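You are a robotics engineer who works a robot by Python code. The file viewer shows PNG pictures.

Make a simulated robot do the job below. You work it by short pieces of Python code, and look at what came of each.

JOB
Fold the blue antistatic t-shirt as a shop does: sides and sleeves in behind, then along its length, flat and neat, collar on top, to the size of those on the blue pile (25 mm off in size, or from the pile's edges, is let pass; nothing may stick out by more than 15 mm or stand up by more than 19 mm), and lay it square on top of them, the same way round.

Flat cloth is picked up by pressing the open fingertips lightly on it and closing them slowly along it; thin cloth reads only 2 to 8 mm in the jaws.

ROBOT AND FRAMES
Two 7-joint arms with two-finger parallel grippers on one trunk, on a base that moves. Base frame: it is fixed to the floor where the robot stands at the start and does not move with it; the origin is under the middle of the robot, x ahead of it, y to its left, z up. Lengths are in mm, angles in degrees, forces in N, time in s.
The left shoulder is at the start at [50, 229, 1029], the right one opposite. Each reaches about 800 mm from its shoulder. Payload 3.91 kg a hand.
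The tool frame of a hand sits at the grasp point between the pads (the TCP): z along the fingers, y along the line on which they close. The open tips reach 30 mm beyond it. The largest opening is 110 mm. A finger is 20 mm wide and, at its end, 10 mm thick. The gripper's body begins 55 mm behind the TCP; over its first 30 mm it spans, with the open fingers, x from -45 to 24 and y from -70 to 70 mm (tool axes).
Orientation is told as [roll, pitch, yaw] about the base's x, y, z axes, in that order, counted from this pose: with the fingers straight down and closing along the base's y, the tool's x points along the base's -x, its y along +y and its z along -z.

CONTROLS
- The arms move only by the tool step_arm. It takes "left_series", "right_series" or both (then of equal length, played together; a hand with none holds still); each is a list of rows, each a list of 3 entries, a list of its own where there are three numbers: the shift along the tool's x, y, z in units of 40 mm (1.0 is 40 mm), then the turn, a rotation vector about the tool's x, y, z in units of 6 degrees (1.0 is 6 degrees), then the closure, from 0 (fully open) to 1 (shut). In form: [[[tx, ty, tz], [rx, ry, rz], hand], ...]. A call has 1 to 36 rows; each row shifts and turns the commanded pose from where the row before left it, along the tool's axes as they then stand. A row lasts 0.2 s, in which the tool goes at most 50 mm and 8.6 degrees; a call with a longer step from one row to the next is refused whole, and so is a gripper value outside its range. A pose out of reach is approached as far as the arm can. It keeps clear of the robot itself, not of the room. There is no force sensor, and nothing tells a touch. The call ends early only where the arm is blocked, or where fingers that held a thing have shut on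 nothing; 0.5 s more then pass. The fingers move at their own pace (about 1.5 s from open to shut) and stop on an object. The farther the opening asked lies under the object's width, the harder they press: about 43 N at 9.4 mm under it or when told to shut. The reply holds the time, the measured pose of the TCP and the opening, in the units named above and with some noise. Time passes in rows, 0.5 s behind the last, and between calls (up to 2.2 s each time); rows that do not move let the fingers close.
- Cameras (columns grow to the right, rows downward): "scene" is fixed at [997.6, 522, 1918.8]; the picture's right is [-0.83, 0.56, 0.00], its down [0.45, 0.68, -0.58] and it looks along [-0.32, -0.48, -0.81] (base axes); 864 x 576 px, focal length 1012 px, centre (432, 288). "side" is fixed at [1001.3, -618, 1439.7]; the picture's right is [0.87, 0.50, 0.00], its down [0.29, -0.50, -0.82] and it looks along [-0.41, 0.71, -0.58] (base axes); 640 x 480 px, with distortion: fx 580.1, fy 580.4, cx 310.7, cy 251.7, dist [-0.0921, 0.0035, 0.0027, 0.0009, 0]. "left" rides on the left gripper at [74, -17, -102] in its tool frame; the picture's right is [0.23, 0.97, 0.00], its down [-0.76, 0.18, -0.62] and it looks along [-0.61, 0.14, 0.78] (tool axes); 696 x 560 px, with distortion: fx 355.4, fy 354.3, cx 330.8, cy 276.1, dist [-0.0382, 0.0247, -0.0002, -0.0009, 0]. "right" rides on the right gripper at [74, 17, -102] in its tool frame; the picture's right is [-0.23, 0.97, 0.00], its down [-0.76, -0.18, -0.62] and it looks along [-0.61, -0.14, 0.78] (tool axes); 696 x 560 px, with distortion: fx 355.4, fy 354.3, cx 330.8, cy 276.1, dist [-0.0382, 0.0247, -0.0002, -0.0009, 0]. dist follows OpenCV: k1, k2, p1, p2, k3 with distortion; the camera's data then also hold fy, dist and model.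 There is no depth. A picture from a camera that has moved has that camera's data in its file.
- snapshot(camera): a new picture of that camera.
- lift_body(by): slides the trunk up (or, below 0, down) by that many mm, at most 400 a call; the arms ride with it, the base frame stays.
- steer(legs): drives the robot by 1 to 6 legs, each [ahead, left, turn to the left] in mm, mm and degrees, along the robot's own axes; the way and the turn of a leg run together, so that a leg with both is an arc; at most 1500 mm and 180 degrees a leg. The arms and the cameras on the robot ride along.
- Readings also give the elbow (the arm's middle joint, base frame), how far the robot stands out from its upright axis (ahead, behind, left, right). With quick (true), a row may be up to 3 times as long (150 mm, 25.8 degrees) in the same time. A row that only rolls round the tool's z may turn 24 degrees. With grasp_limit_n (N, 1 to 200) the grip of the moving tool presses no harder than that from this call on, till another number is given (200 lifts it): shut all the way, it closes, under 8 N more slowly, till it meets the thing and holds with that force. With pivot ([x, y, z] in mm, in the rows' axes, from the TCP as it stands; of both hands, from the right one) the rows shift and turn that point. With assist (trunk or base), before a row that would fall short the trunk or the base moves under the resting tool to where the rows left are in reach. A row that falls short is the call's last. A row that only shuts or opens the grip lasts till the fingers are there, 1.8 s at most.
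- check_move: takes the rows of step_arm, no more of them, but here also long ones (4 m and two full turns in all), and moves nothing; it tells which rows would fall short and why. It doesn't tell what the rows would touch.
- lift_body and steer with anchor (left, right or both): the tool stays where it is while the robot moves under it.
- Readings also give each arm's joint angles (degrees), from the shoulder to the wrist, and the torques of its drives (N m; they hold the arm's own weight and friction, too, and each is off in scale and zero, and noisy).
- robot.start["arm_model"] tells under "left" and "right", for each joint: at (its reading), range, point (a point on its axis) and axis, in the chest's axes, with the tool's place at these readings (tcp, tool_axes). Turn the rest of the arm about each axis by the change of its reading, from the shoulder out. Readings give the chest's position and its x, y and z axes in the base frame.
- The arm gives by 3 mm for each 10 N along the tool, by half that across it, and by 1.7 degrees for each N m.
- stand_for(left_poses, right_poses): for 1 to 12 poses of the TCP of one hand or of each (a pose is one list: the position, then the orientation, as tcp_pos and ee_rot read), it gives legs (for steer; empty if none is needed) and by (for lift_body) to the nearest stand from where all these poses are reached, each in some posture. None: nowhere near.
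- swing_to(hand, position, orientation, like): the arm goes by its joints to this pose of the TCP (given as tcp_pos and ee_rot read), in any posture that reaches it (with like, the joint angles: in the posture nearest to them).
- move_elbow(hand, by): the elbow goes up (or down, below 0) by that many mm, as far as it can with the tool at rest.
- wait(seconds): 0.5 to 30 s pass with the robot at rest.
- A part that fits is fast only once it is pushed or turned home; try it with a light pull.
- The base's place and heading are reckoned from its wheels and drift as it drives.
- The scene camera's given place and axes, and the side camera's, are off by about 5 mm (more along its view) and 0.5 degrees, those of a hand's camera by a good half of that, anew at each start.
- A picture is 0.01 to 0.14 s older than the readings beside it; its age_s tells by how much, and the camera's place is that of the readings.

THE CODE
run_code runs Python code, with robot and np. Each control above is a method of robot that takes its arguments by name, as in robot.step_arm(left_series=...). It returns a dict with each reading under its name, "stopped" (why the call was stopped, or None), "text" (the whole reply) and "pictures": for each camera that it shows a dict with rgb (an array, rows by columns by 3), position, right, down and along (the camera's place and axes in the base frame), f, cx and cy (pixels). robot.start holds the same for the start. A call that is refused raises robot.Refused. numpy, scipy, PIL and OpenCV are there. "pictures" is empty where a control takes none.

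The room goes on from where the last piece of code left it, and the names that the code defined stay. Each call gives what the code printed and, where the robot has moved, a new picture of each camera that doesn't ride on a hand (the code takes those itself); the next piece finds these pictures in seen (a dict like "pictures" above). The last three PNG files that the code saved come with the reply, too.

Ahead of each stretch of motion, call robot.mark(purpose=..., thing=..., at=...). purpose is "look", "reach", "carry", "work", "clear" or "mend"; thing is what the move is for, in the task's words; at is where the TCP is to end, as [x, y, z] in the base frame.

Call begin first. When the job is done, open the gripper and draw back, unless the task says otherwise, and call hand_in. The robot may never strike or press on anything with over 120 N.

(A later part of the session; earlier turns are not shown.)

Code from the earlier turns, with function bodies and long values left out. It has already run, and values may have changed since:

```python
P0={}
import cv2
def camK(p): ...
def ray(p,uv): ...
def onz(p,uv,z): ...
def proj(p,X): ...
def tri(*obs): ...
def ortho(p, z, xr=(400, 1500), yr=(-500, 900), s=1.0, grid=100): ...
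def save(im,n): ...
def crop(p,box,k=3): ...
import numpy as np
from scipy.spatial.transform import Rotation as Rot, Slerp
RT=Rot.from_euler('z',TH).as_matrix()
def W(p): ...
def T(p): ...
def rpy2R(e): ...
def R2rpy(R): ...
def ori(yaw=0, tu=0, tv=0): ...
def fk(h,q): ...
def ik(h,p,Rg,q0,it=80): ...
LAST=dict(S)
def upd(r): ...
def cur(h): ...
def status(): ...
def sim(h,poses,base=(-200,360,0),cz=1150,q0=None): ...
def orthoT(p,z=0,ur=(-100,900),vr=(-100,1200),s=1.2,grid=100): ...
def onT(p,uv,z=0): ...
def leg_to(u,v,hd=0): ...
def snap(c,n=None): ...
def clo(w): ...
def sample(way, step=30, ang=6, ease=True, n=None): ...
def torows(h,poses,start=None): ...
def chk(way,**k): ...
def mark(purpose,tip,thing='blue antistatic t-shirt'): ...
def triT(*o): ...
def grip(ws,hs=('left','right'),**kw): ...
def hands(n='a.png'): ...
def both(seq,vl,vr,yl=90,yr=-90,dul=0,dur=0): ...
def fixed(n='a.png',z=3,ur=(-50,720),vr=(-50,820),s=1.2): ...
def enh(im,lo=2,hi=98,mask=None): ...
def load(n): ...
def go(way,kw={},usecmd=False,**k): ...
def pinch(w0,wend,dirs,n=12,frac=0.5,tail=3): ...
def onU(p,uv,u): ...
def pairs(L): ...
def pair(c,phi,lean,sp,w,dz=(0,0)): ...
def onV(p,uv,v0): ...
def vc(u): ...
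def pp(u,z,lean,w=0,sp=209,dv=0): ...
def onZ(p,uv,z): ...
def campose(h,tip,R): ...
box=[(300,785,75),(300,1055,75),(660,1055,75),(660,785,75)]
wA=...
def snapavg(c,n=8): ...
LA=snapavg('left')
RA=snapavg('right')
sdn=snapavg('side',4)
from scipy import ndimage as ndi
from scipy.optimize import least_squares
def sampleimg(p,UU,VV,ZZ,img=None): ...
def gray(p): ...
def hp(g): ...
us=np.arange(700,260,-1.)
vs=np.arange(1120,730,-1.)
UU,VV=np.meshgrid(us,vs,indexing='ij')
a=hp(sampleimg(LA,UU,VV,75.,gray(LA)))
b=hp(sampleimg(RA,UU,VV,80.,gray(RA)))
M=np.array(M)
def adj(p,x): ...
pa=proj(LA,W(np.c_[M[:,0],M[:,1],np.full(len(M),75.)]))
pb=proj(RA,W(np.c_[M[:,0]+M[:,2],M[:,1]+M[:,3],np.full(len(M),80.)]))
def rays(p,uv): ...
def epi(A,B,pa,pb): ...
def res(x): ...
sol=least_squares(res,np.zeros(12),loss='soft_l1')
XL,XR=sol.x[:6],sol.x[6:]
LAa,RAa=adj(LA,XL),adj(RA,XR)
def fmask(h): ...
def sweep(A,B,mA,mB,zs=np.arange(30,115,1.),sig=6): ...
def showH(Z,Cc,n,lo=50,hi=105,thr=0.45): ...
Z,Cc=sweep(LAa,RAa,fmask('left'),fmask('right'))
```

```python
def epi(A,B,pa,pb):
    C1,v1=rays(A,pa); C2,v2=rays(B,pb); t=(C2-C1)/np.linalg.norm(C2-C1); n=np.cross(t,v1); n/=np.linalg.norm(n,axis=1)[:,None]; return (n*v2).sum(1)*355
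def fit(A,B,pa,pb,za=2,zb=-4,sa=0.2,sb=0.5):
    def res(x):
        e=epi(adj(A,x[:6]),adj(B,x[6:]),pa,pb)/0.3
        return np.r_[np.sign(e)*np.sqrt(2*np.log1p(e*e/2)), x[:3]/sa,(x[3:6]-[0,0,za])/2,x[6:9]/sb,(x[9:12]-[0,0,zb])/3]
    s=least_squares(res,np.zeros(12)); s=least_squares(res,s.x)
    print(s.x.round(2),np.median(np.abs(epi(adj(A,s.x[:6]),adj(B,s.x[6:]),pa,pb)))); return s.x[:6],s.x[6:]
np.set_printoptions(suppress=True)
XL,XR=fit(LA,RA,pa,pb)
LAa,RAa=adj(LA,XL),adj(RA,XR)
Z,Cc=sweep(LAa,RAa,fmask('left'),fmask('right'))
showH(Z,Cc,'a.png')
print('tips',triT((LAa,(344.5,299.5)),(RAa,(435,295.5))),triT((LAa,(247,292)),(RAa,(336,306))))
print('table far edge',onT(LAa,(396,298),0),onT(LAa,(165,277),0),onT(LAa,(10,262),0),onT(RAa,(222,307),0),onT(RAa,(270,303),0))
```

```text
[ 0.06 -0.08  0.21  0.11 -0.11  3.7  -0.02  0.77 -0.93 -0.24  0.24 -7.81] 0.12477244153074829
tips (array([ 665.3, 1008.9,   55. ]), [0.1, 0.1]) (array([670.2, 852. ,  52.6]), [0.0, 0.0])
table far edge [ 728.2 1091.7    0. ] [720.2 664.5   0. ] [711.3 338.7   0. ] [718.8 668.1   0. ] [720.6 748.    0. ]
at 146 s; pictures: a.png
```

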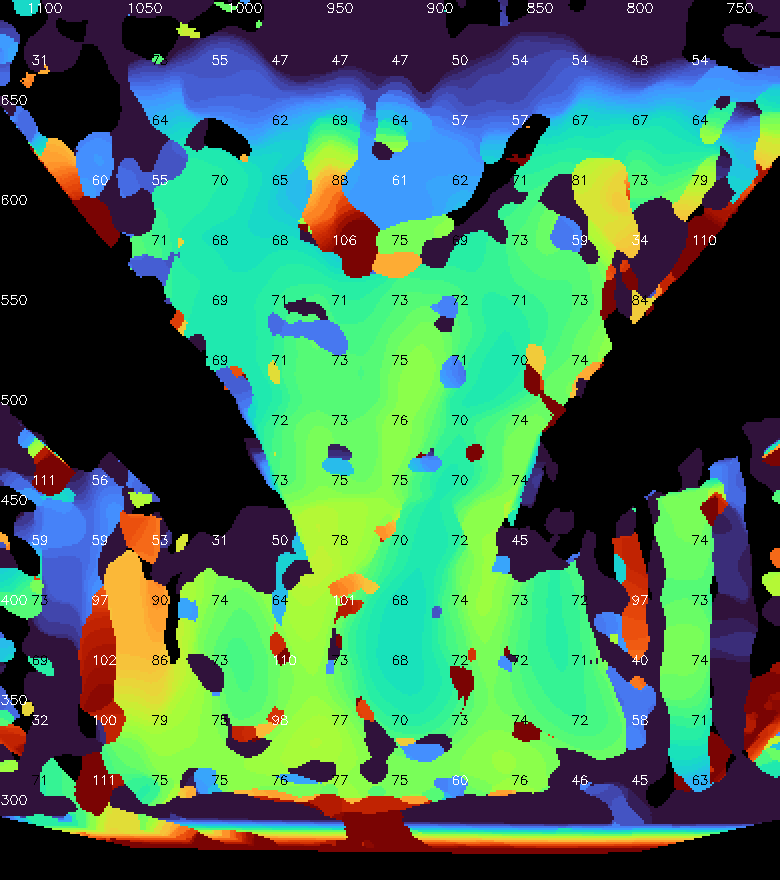

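```python
def aim(az,el,roll=0):
    # fingers point to azimuth az (0=+u, 90=+v), el degrees below the horizontal; camera on top (roll 0)
    a,e=np.radians([az,el]); z=np.array([np.cos(a)*np.cos(e),np.sin(a)*np.cos(e),-np.sin(e)])
    x=np.array([np.cos(a)*np.sin(e),np.sin(a)*np.sin(e),np.cos(e)]); R=np.c_[x,np.cross(z,x),z]
    return R@Rot.from_euler('z',roll,degrees=True).as_matrix()
base=(-166,931.4,0)
def views(cands,n='a.png'):
    ims=[]
    for h,t,R in cands:
        c=campose(h,t,R); im=P0[h]['rgb'].copy()
        for z,col in((75,(255,0,0)),(0,(0,255,0))):
            pts=proj(c,W([(b[0],b[1],z) for b in box])).astype(np.int32); cv2.polylines(im,[pts],True,col,2)
        ims.append(im); print(h,'cam',T(c['position']).round())
    save(np.vstack([np.hstack(ims[i:i+2]) for i in range(0,len(ims),2)]),n)
cands=[('left',(400,1185,130),aim(-48,14,0)),('right',(400,660,130),aim(48,14,0)),('left',(400,1185,170),aim(-48,20,180)),('right',(400,660,170),aim(48,20,180))]
views(cands)
for h,t,R in cands:
    p0,Rr=cur(h); sl=Slerp([0,1],Rot.from_matrix([Rr,R]))
    sim(h,[(p0+(np.array(t)-p0)*s,sl(s).as_matrix()) for s in(0.25,0.5,0.75,1)],base=base,cz=1207)
```

```text
left cam [ 339. 1278.  234.]
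right cam [339. 566. 234.]
left cam [ 288. 1284.  145.]
right cam [287. 560. 145.]
left [ 340. 1069.  219.] [  83.   48.  -79.   97.  -80.   72. -118.] 0.2 0.0 elbow [ 104. 1378.  385.]
left [ 360. 1108.  189.] [  69.   57.  -74.   90.  -63.   58. -111.] 0.0 0.0 elbow [  60. 1409.  348.]
left [ 380. 1146.  160.] [  54.   62.  -68.   86.  -41.   43. -107.] 0.0 0.0 elbow [  21. 1424.  317.]
left [ 400. 1185.  130.] [  37.   62.  -59.   86.  -16.   26. -104.] 0.1 0.0 elbow [ -13. 1427.  286.]
right [340. 772. 219.] [ 102.   51. -105.   97.  -66.   60. -125.] 0.2 0.0 elbow [ 92. 475. 446.]
right [360. 735. 189.] [  89.   59. -101.   89.  -46.   51. -122.] 0.0 0.0 elbow [ 61. 447. 400.]
right [380. 697. 160.] [  73.   64.  -95.   84.  -20.   41. -121.] 0.0 0.0 elbow [ 30. 432. 361.]
right [400. 660. 130.] [  55.   66.  -84.   84.   10.   29. -122.] 0.1 0.0 elbow [  3. 427. 326.]
left [ 340. 1069.  229.] [  88.   51.  -85.  113. -104.   68. -138.] 0.0 0.0 elbow [  96. 1387.  403.]
left [ 360. 1108.  209.] [  80.   62.  -85.  114. -108.   46. -153.] 0.0 0.0 elbow [  43. 1426.  382.]
left [ 380. 1146.  190.] [ 119.   58. -146.  108. -145.   -3. -116.] 11.8 1.5 elbow [  44. 1418.  478.]
left [ 400. 1185.  170.] [ 100.   64. -135.   93. -142.  -24. -135.] 0.0 0.0 elbow [  35. 1431.  420.]
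right [340. 772. 229.] [ 108.   52. -110.  113.  -95.   54. -139.] 0.0 0.0 elbow [ 79. 468. 466.]
right [360. 735. 209.] [ 102.   64. -112.  114. -101.   36. -155.] 0.0 0.0 elbow [ 35. 432. 433.]
right [380. 697. 190.] [ 119.   61. -146.  109.  -92.    0. -171.] 6.6 3.0 elbow [ 31. 436. 471.]
right [400. 660. 170.] [ 107.   61. -146.   91. -134.  -30. -139.] 0.2 0.0 elbow [ 42. 437. 439.]
at 146 s; pictures: a.png
```

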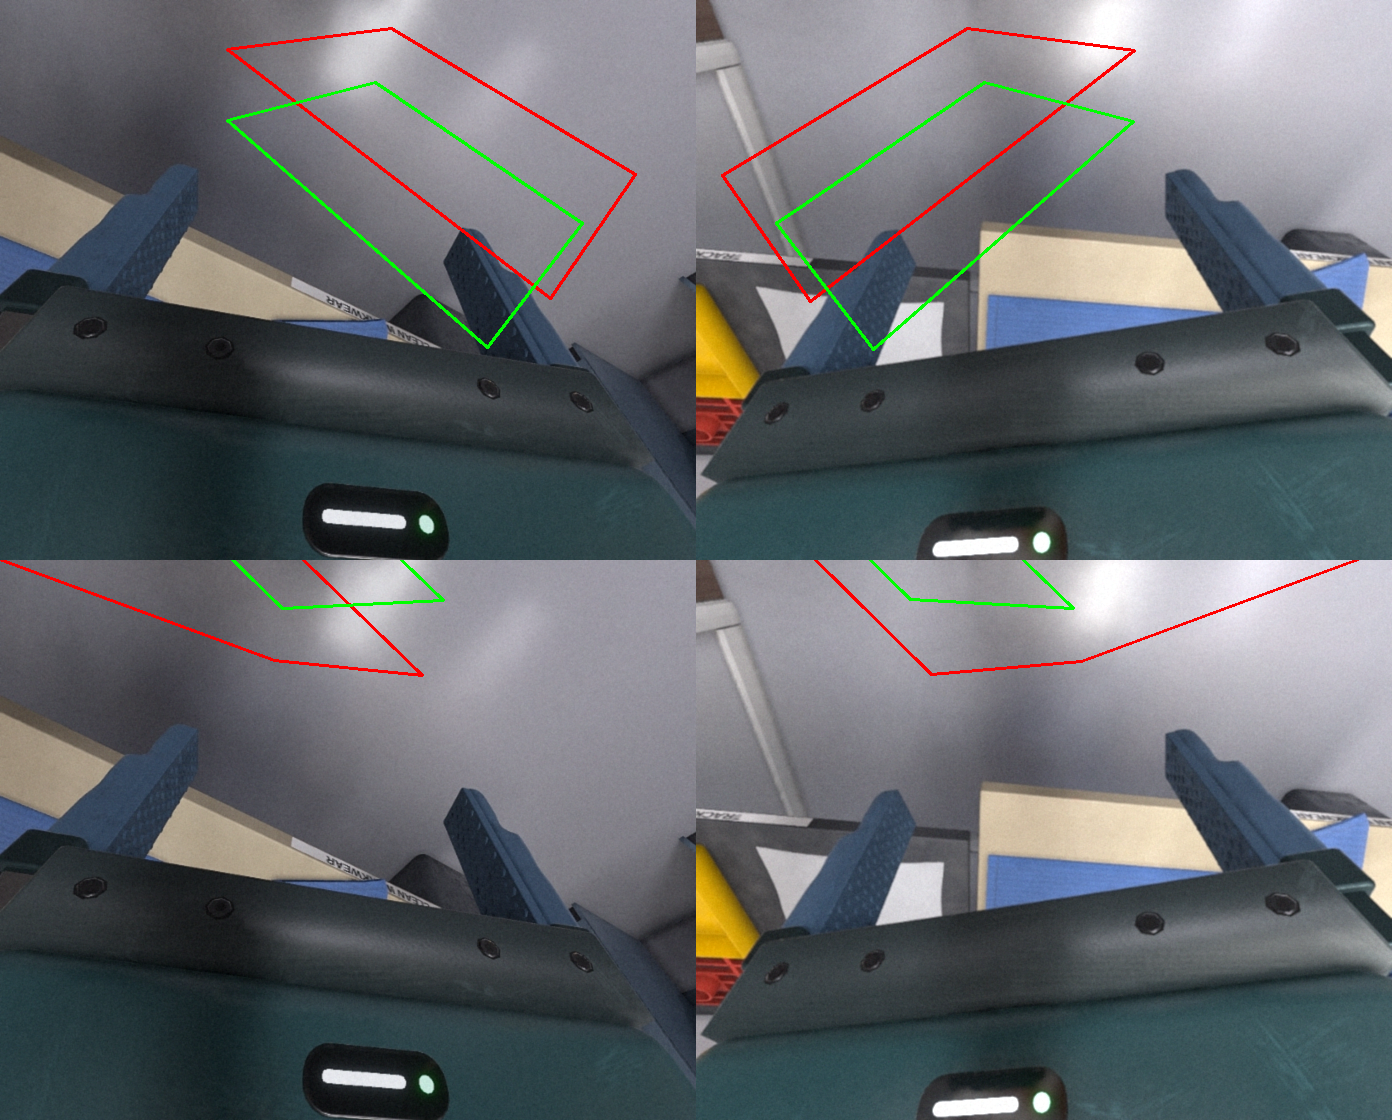

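```python
mark('look',(465,1172,110),'side edges of the blue antistatic t-shirt')
tg={'left':((465,1172,110),aim(-52,12)),'right':((465,678,112),aim(52,12))}
way={}
for h in tg:
    p0,Rr=cur(h); t,R=tg[h]; sl=Slerp([0,1],Rot.from_matrix([Rr,R])); print(np.degrees(Rot.from_matrix(Rr.T@R).magnitude()))
    s=1 if h=='left' else -1
    way[h]=[((380,925+s*200,225),sl(0.45).as_matrix(),0),((440,925+s*245,165),sl(0.8).as_matrix(),0),(t,R,0)]
    sim(h,[(p,R) for p,R,c in way[h]],base=base,cz=1207)
chk(way,step=25,ang=7)
views([(h,*way[h][k][:2]) for k in(0,1,2) for h in way])
```

```text
152.26756596387318
left [ 380 1125  225] [  77.   53.  -74.   81.  -62.   69. -119.] 0.0 0.0 elbow [  83. 1395.  367.]
left [ 440 1170  165] [  58.   51.  -67.   64.  -35.   55. -110.] 0.1 0.0 elbow [  65. 1391.  305.]
left [ 465 1172  110] [  46.   47.  -61.   61.  -20.   40. -105.] 0.4 0.0 elbow [  52. 1375.  259.]
151.95617682767968
right [380 725 225] [  94.   54. -101.   80.  -45.   62. -128.] 0.0 0.0 elbow [ 81. 463. 418.]
right [440 680 165] [  72.   53.  -93.   62.  -13.   53. -121.] 0.0 0.0 elbow [ 76. 466. 346.]
right [465 678 112] [  59.   50.  -86.   60.    6.   41. -118.] 0.0 0.0 elbow [ 68. 478. 297.]
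24 rows: every row is in reach
left cam [ 319. 1169.  357.]
right cam [319. 680. 358.]
left cam [ 391. 1253.  282.]
right cam [391. 596. 283.]
left cam [ 409. 1272.  210.]
right cam [408. 578. 212.]
at 146 s; pictures: scene, side, a.png
```

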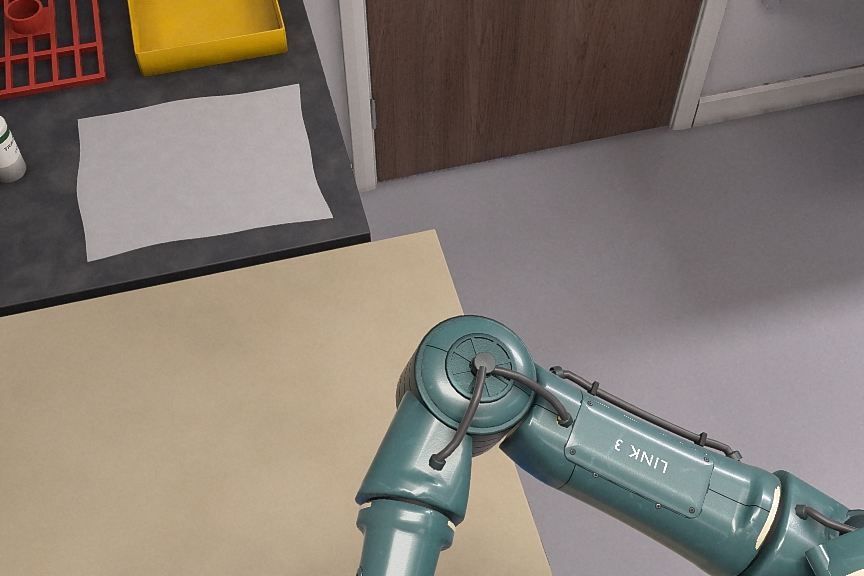

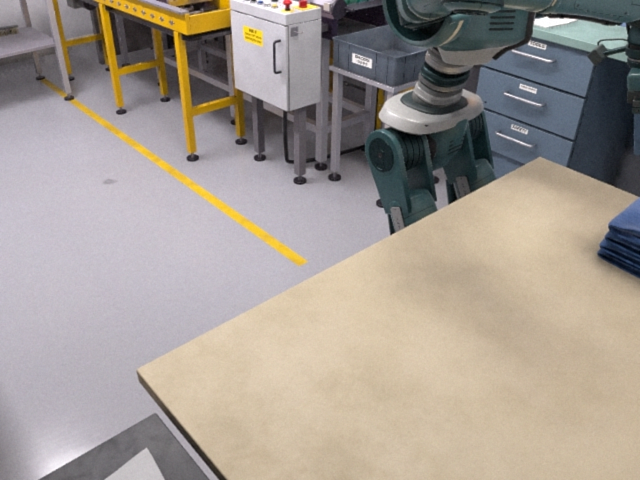

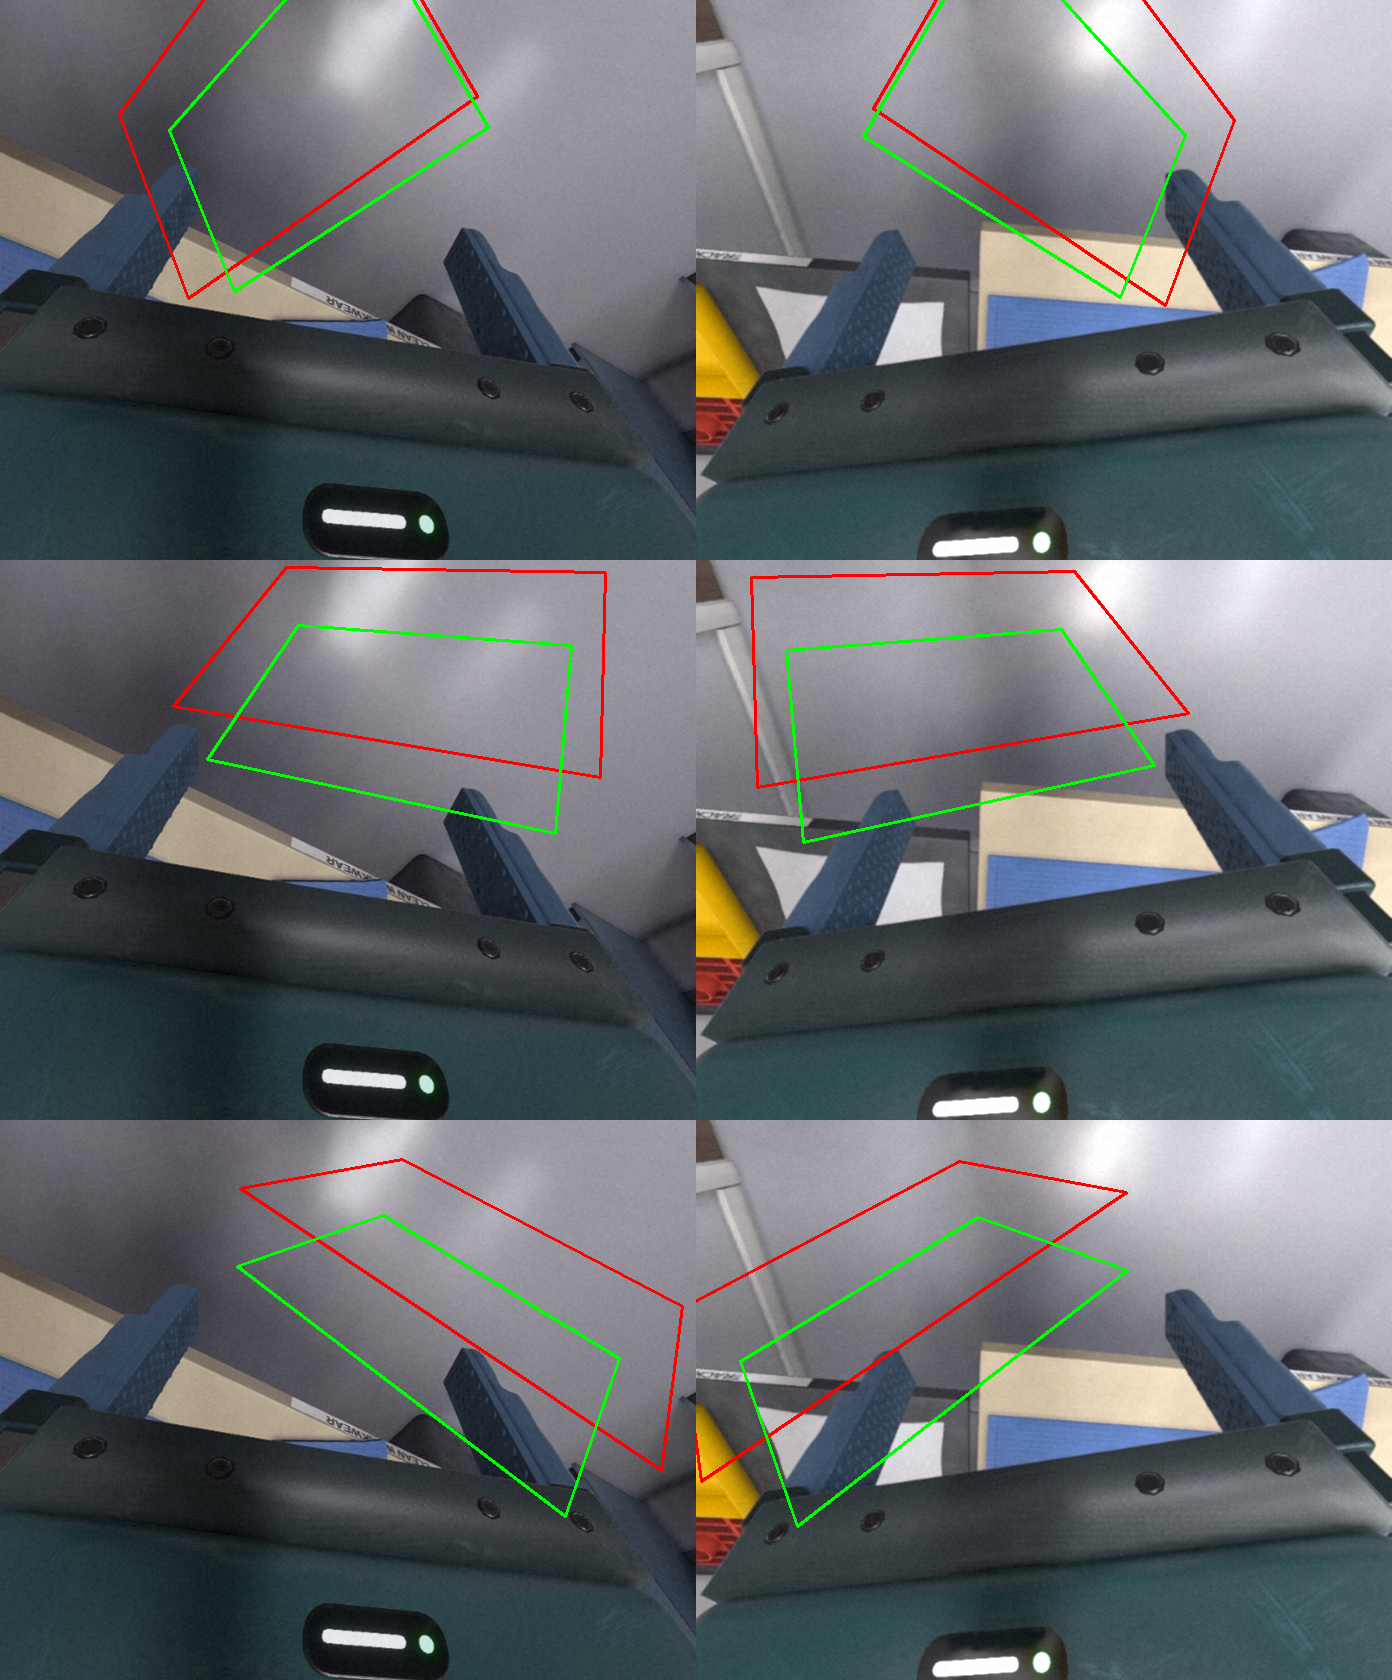

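```python
r=go({h:way[h][:1] for h in way},step=25,ang=7)
LB=snapavg('left'); RB=snapavg('right')
r=go({h:way[h][1:] for h in way},step=25,ang=7)
LC=snapavg('left'); RC=snapavg('right')
save(np.hstack([crop(LB,(90,0,520,330),2),crop(RB,(140,0,570,330),2)]),'a.png')
save(crop(LC,(200,10,696,370),3),'b.png'); save(crop(RC,(0,10,496,370),3),'c.png')
```

```text
left tip [ 379.9 1125.5  224.1] z [ 0.1  -0.68 -0.72] -x [ 0.79  0.5  -0.36] w 109.9 q [77.4, 52.8, -75.3, 81.3, -61.1, 69.1, -118.9] tq [13.96, 0.97, 6.22, -0.24, 0.48, -0.39, 0.29] elb [  83. 1396.  369.]
right tip [379.7 724.7 223.8] z [ 0.09  0.68 -0.72] -x [ 0.79 -0.5  -0.37] w 109.9 q [92.9, 54.2, -99.0, 80.3, -46.8, 62.6, -126.7] tq [9.85, -0.26, 9.71, -0.06, 0.66, -0.22, -0.03] elb [ 81. 462. 415.]
chest [-165.7  931.4  407.9] base [632.3, 706.7, -19.1] t 148.4 stopped None
left tip [ 464.8 1171.7  109.7] z [ 0.6  -0.77 -0.21] -x [-0.13  0.16 -0.98] w 109.9 q [44.9, 46.5, -59.5, 61.0, -21.3, 40.8, -103.8] tq [13.69, 5.21, 5.02, 1.64, 0.49, 0.23, 0.2] elb [  50. 1373.  256.]
right tip [465.1 677.8 112.4] z [ 0.6   0.77 -0.2 ] -x [-0.13 -0.16 -0.98] w 109.9 q [57.2, 49.7, -83.0, 59.3, 3.1, 41.7, -116.6] tq [9.65, 3.66, 8.4, 1.87, 0.62, 0.37, -0.05] elb [ 66. 479. 294.]
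chest [-166.1  931.3  408.4] base [632.3, 706.7, -19.1] t 151.8 stopped None
at 152 s; pictures: scene, side, a.png, b.png, c.png
```

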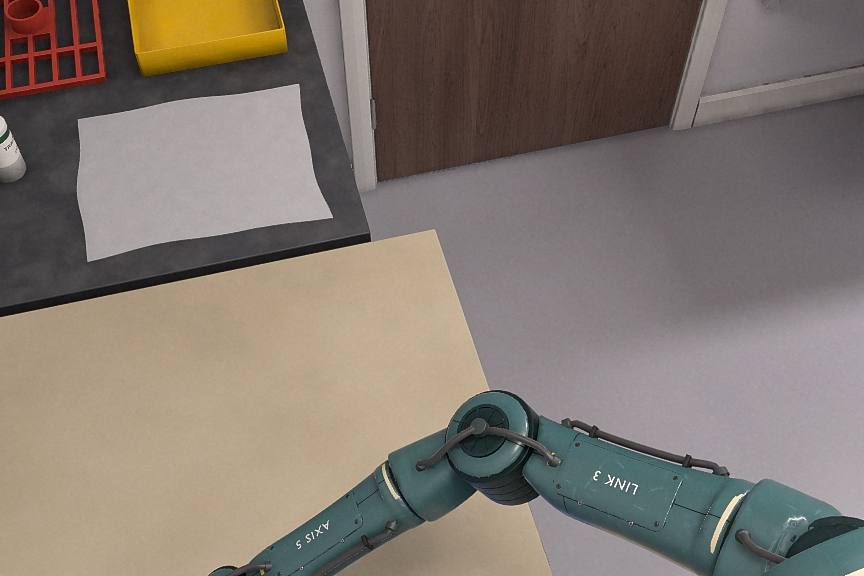

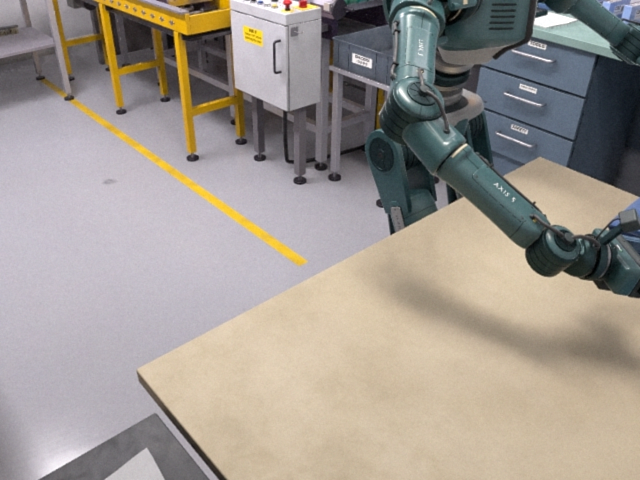

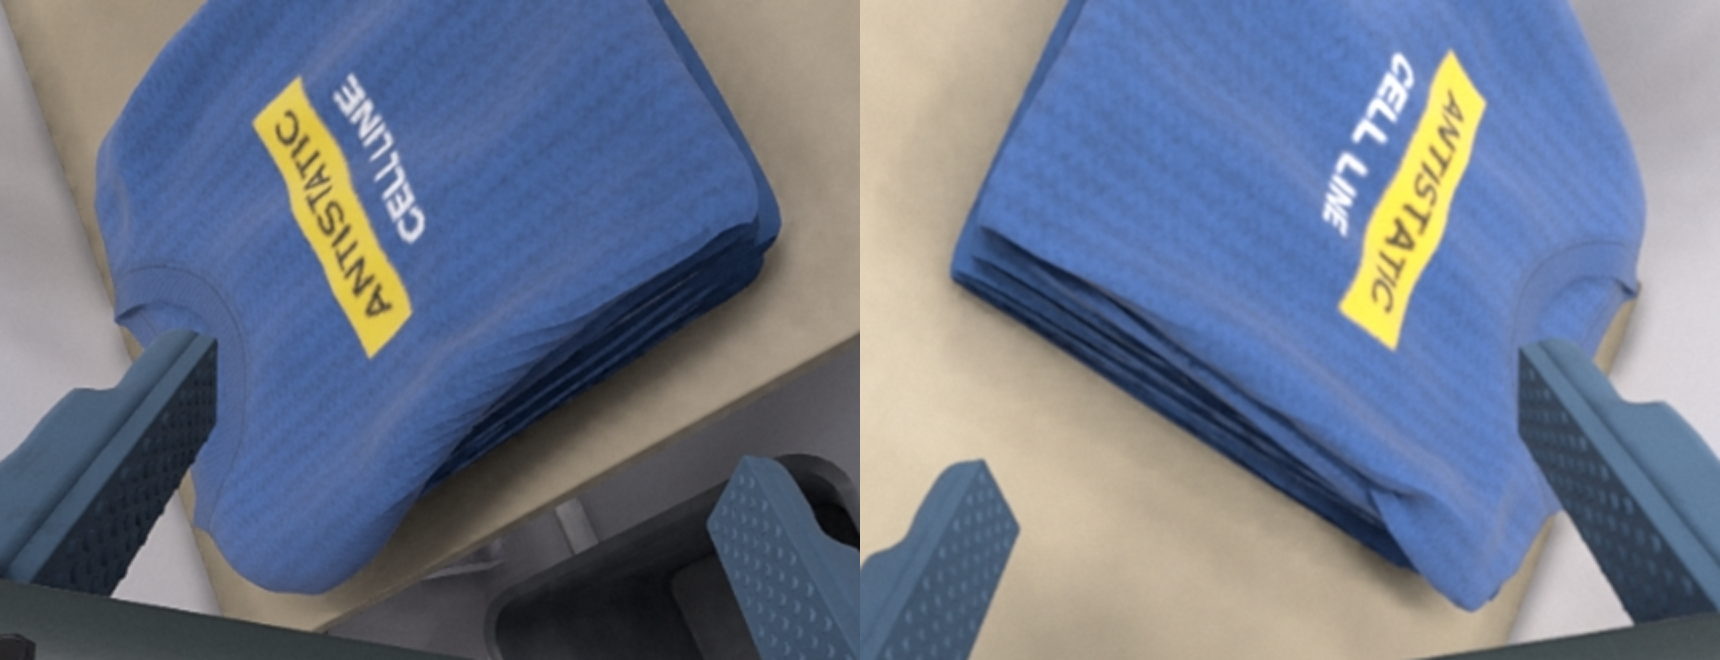

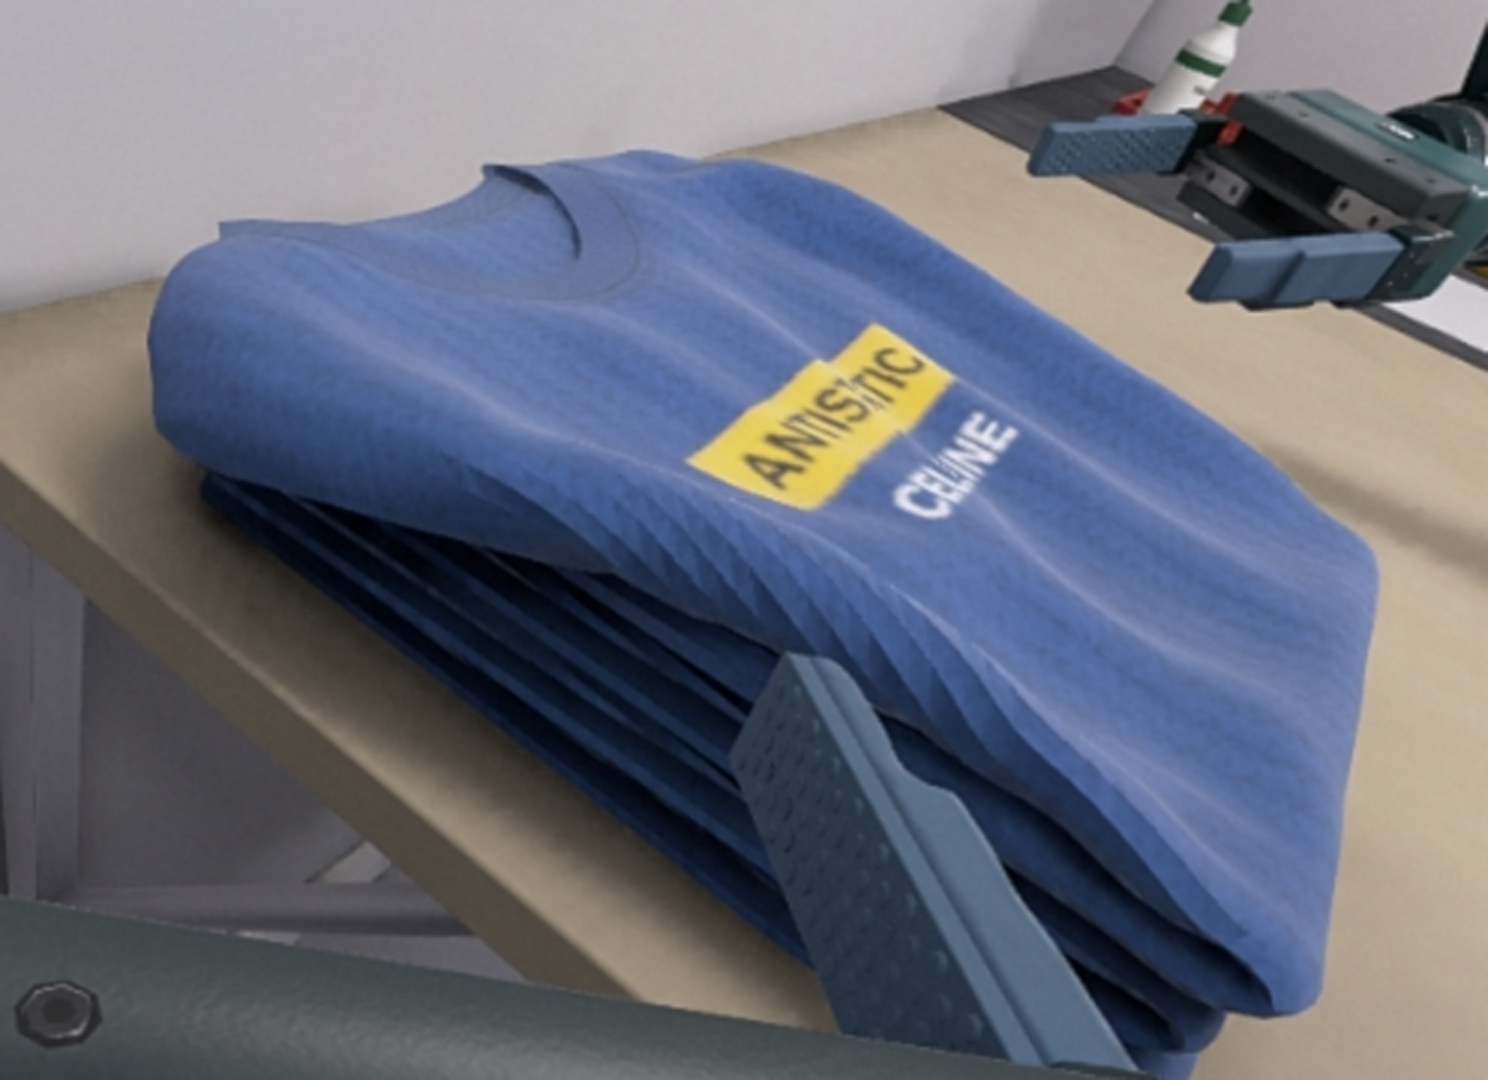

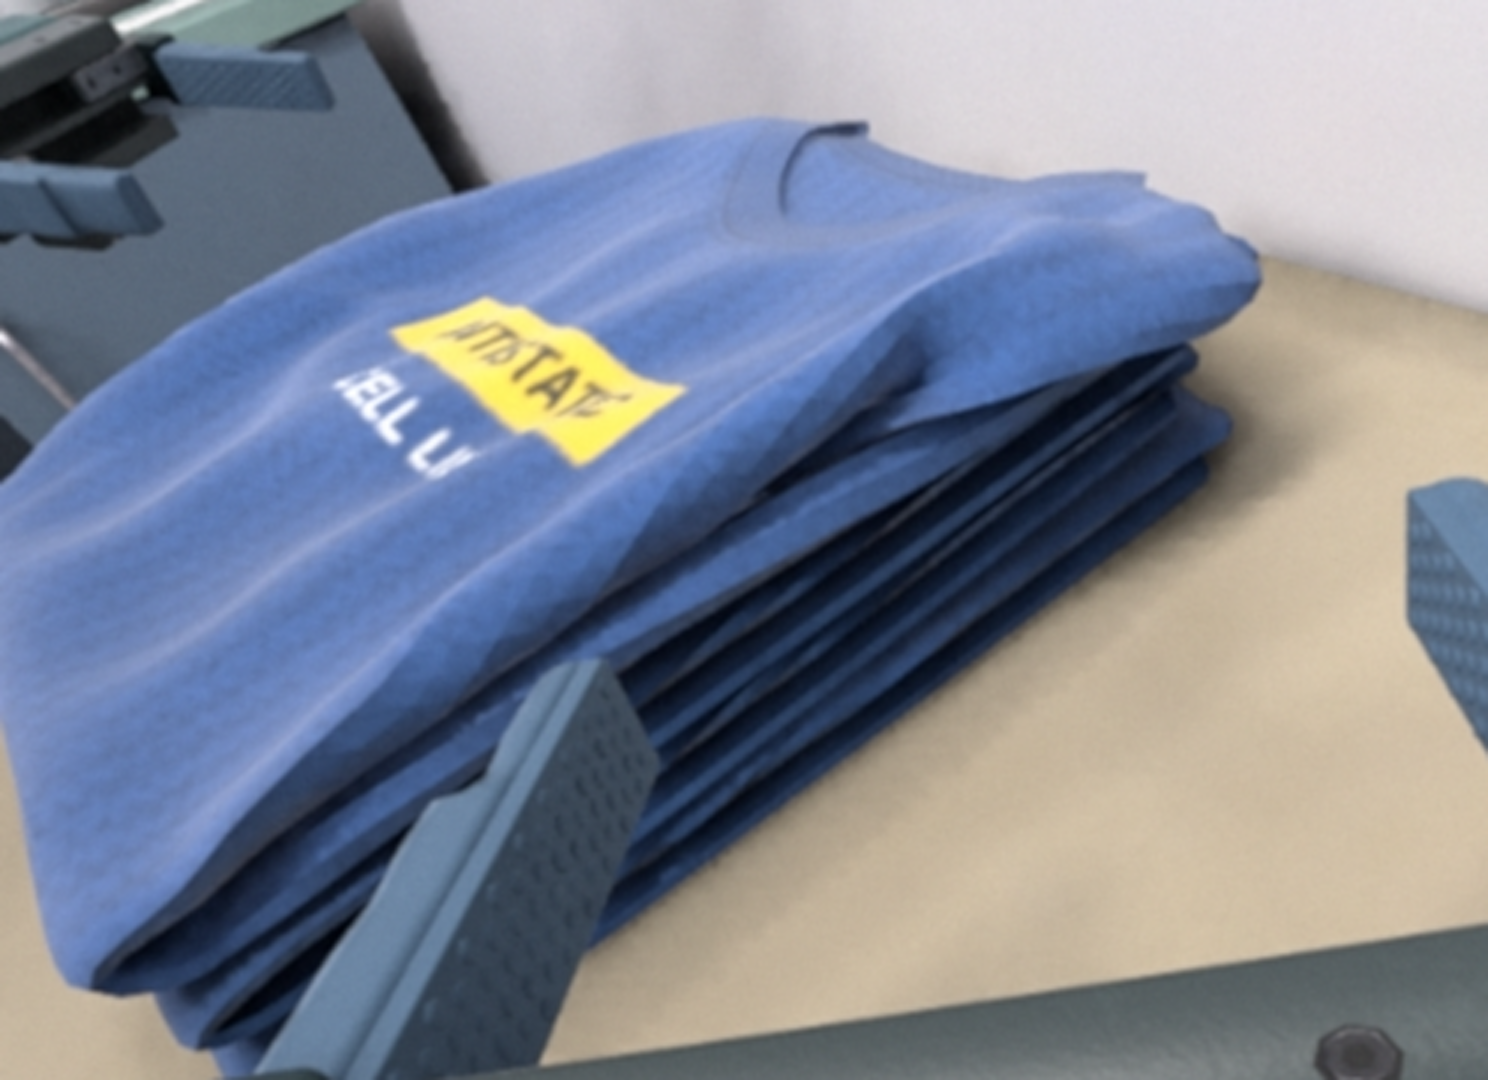

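```python
def matches(A,B,za,zb,ur,vr,rad=14,sr=14,thr=0.65):
    a=hp(sampleimg(A,UU,VV,za,gray(A))); b=hp(sampleimg(B,UU,VV,zb,gray(B))); M=[]
    for u in range(*ur,15):
        for v in range(*vr,15):
            i,j=int(700-u),int(1120-v)
            if min(i,j)-rad-sr<0 or i+rad+sr+1>a.shape[0] or j+rad+sr+1>a.shape[1]: continue
            c=cv2.matchTemplate(b[i-rad-sr:i+rad+sr+1,j-rad-sr:j+rad+sr+1],a[i-rad:i+rad+1,j-rad:j+rad+1],cv2.TM_CCOEFF_NORMED); k=np.unravel_index(c.argmax(),c.shape)
            if c.max()>thr and 0<k[0]<2*sr and 0<k[1]<2*sr:
                sub=lambda m,z,p:0.5*(m-p)/(m-2*z+p)
                M.append((u,v,-(k[0]-sr+sub(c[k[0]-1,k[1]],c[k],c[k[0]+1,k[1]])),-(k[1]-sr+sub(c[k[0],k[1]-1],c[k],c[k[0],k[1]+1]))))
    M=np.array(M); n=len(M)
    return proj(A,W(np.c_[M[:,0],M[:,1],np.full(n,za)])),proj(B,W(np.c_[M[:,0]+M[:,2],M[:,1]+M[:,3],np.full(n,zb)]))
def register(ref,B,pa,pb,zb,Zref=None):
    # place camera B on the surface points known from the reference height map
    C,v=rays(ref,pa); C=T(C); v=v@RT; X=[]
    for d in v:
        z=73.
        for _ in range(5):
            P=C+d*(z-C[2])/d[2]; i,j=int(round(700-P[0])),int(round(1120-P[1])); z=Zref[np.clip(i,0,439),np.clip(j,0,389)]
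            if np.isnan(z): break
        X.append(C+d*(z-C[2])/d[2])
    X=np.array(X); ok=~np.isnan(X[:,0])
    def res(x):
        e=(proj(adj(B,x),W(X[ok]))-pb[ok]).ravel()/0.5
        e2=epi(ref,adj(B,x),pa,pb)/0.3; e=np.r_[e,e2]
        return np.r_[np.sign(e)*np.sqrt(2*np.log1p(e*e/2)),x[:3]/0.7,(x[3:]-[0,0,zb])/4]
    s=least_squares(res,np.r_[0,0,0,0,0,zb]); s=least_squares(res,s.x)
    print(ok.sum(),s.x.round(2),np.median(np.abs(proj(adj(B,s.x),W(X[ok]))-pb[ok]))); return adj(B,s.x)
Zm=ndi.median_filter(Z,25); Zref=np.where((Cc>0.55)&(np.abs(Z-Zm)<3)&(Z>60)&(Z<82)&(UU>320)&(UU<570)&(VV>830)&(VV<1030),Z,np.nan)
pa2,pb2=matches(LAa,LB,73.,71.,(330,600),(830,1040)); LBa=register(LAa,LB,pa2,pb2,3,Zref)
pa2,pb2=matches(RAa,RB,73.,80.,(330,600),(820,1020)); RBa=register(RAa,RB,pa2,pb2,-6,Zref)
zs=np.arange(25,110,1.)
ZL,CL=sweep(LAa,LBa,fmask('left'),fmask('left'),zs,4.5); ZR,CR=sweep(RAa,RBa,fmask('right'),fmask('right'),zs,4.5)
save(np.hstack([showH(ZL,CL,None,35,100,0.55),showH(ZR,CR,None,35,100,0.55)]),'a.png')
```

```text
112 [-0.4  -0.4   0.1   4.08  0.57  4.48] 0.1407414465866168
114 [ 0.38  0.64 -0.8  -2.34  0.74 -7.42] 0.1922058666131221
at 152 s; pictures: a.png
```

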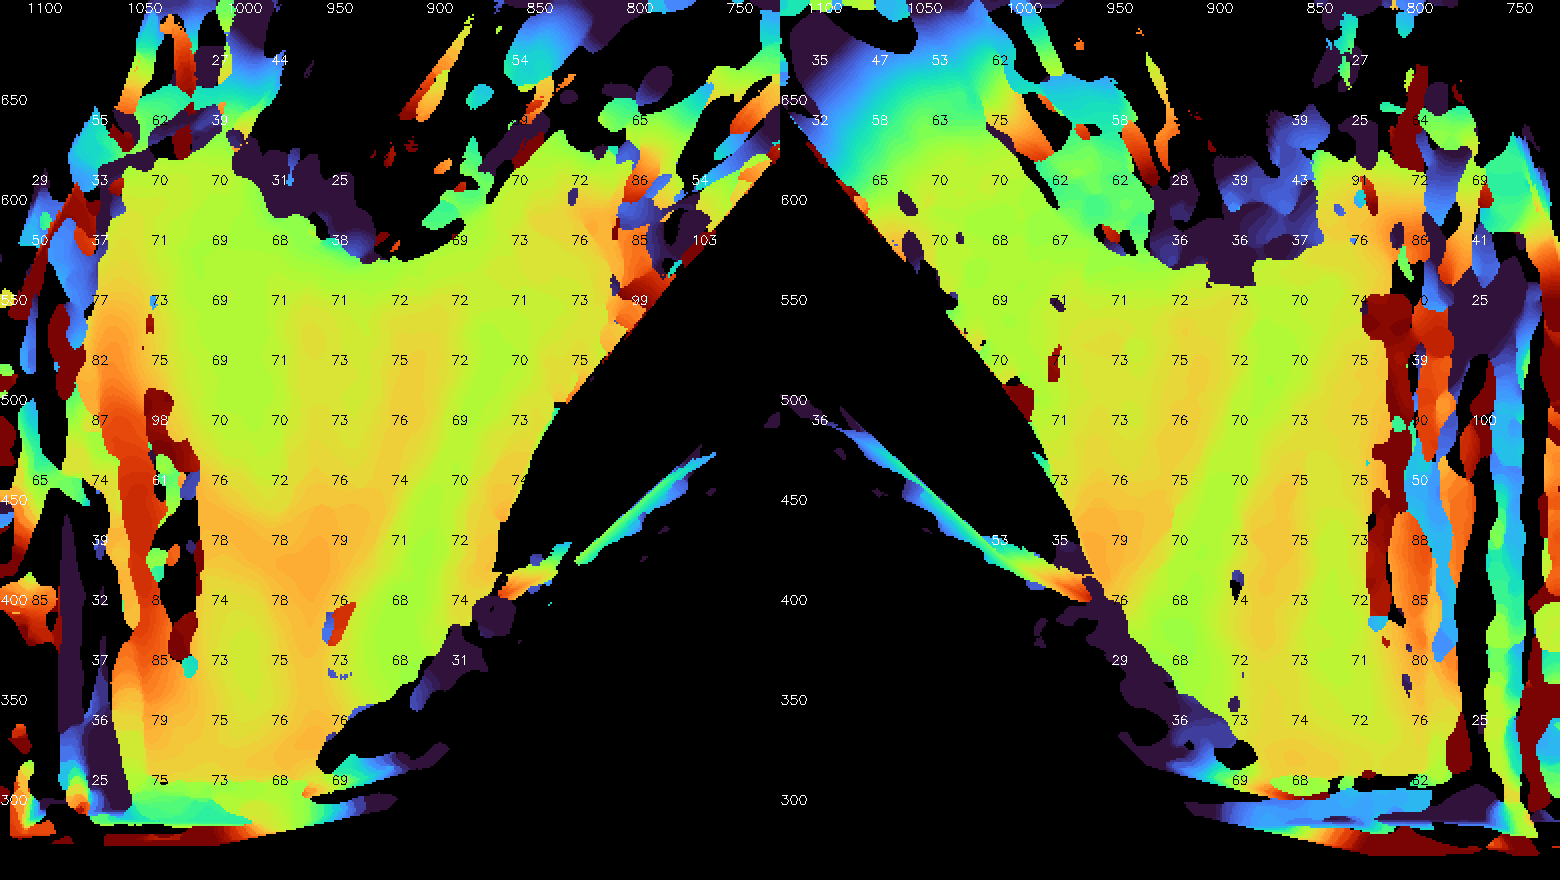

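```python
pa2,pb2=matches(RAa,RC,73.,80.,(330,600),(820,1020),thr=0.5); RCa=register(RAa,RC,pa2,pb2,-6,Zref)
ims=[orthoT(p,68,(500,690),(730,900),0.3,50) for p in (RAa,RBa,RCa,LAa)]
save(np.vstack([np.hstack(ims[:2]),np.hstack(ims[2:])]),'a.png')
save(np.hstack([crop(RB,(370,210,520,330),6),crop(RC,(290,40,440,160),6)]),'b.png')
# joint paths for the regrasp and for the hang
def slerpway(keys,n=4):
    out=[]
    for (p0,R0_),(p1,R1_) in zip(keys[:-1],keys[1:]):
        sl=Slerp([0,1],Rot.from_matrix([R0_,R1_]))
        out+=[(np.array(p0)+(np.array(p1,float)-p0)*s,sl(s).as_matrix()) for s in np.linspace(0,1,n+1)[1:]]
    return out
def simq(h,keys,base,cz,q0,n=4):
    q=np.array(q0,float); Rb=Rot.from_euler('z',base[2],degrees=True).as_matrix(); c=np.array([base[0],base[1],cz])
    for i,(p,R) in enumerate(slerpway(keys,n)):
        q,ep,er,el=ik(h,Rb.T@(p-30*R[:,2]-c),Rb.T@R,q)
        if i%n==n-1 or ep>2: print(h,np.round(p),q.round(),round(ep,1),round(er,1),'elbow',(Rb@el+c).round())
    return q
q=simq('left',[((465,980,10),cur('left')[1]),((560,830,140),aim(-10,40)),((620,797,68),aim(-10,40)),((540,880,200),aim(20,45)),((420,1000,230),aim(60,55))],(-166,740,0),300,LAST['left_joint angles'])
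q=simq('left',[((420,1090,230),aim(60,55)),((350,1145,520),aim(90,60))],(-166,830,0),480,q)
q=simq('left',[((283,669,520),aim(90,60)),((60,669,254),aim(90,60)),((290,669,12),Rot.from_euler('y',25,degrees=True).as_matrix()@aim(90,60))],(-233,354,0),400,q)
q=simq('right',[((465,576,10),cur('right')[1]),((560,780,120),aim(12,40)),((605,800,64),aim(12,40)),((500,700,250),aim(-30,50))],(-166,830,0),300,LAST['right_joint angles'])
q=simq('right',[((500,700,430),aim(-30,50)),((350,515,520),aim(-90,60))],(-166,830,0),480,q)
q=simq('right',[((283,39,520),aim(-90,60)),((60,39,254),aim(-90,60)),((290,39,12),Rot.from_euler('y',25,degrees=True).as_matrix()@aim(-90,60))],(-233,354,0),400,q)
```

```text
83 [ 0.46 -0.09 -0.76 -3.76  0.54 -7.  ] 0.7514192425372386
left [560. 830. 140.] [ 117.    7. -146.   70.   81.  -21. -107.] 0.1 0.0 elbow [168. 997. 424.]
left [620. 797.  68.] [  95.   -4. -144.   34.  108.  -21. -139.] 0.1 0.0 elbow [193. 935. 311.]
left [540. 880. 200.] [ 124.    2. -146.   67.   98.  -48.  -99.] 0.0 0.0 elbow [151. 971. 459.]
left [ 420. 1000.  230.] [ 135.   14. -146.   80.  108.  -74.  -76.] 0.2 0.0 elbow [ 109. 1033.  504.]
left [ 350. 1145.  520.] [ 144.   18. -146.   71.  120.  -98.  -67.] 0.2 0.0 elbow [  70. 1146.  713.]
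left [ 60. 669. 254.] [ 151.   45. -146.  140.  103.  -87.  -19.] 0.3 0.1 elbow [-58. 794. 590.]
left [290. 669.  12.] [  83.    8. -145.   35.  115.  -87.  -74.] 0.3 0.0 elbow [121. 613. 345.]
right [560. 780. 120.] [ 113.    2. -146.   66.   81.  -21. -105.] 0.0 0.0 elbow [175. 601. 408.]
right [605. 800.  64.] [  97.   -5. -145.   40.  101.  -20. -130.] 0.2 0.1 elbow [191. 641. 321.]
right [500. 700. 250.] [ 131.   -1. -145.   65.  112.  -60.  -99.] 0.1 0.0 elbow [129. 618. 491.]
right [350. 515. 520.] [ 145.   18. -146.   71.  120.  -98.  -68.] 0.3 0.0 elbow [ 70. 515. 713.]
right [ 60.  39. 254.] [ 151.   45. -146.  140.  103.  -87.  -19.] 0.3 0.1 elbow [-58. -86. 590.]
right [290.  39.  12.] [  83.    8. -145.   35.  115.  -87.  -74.] 0.3 0.0 elbow [121.  95. 345.]
at 152 s; pictures: a.png, b.png
```

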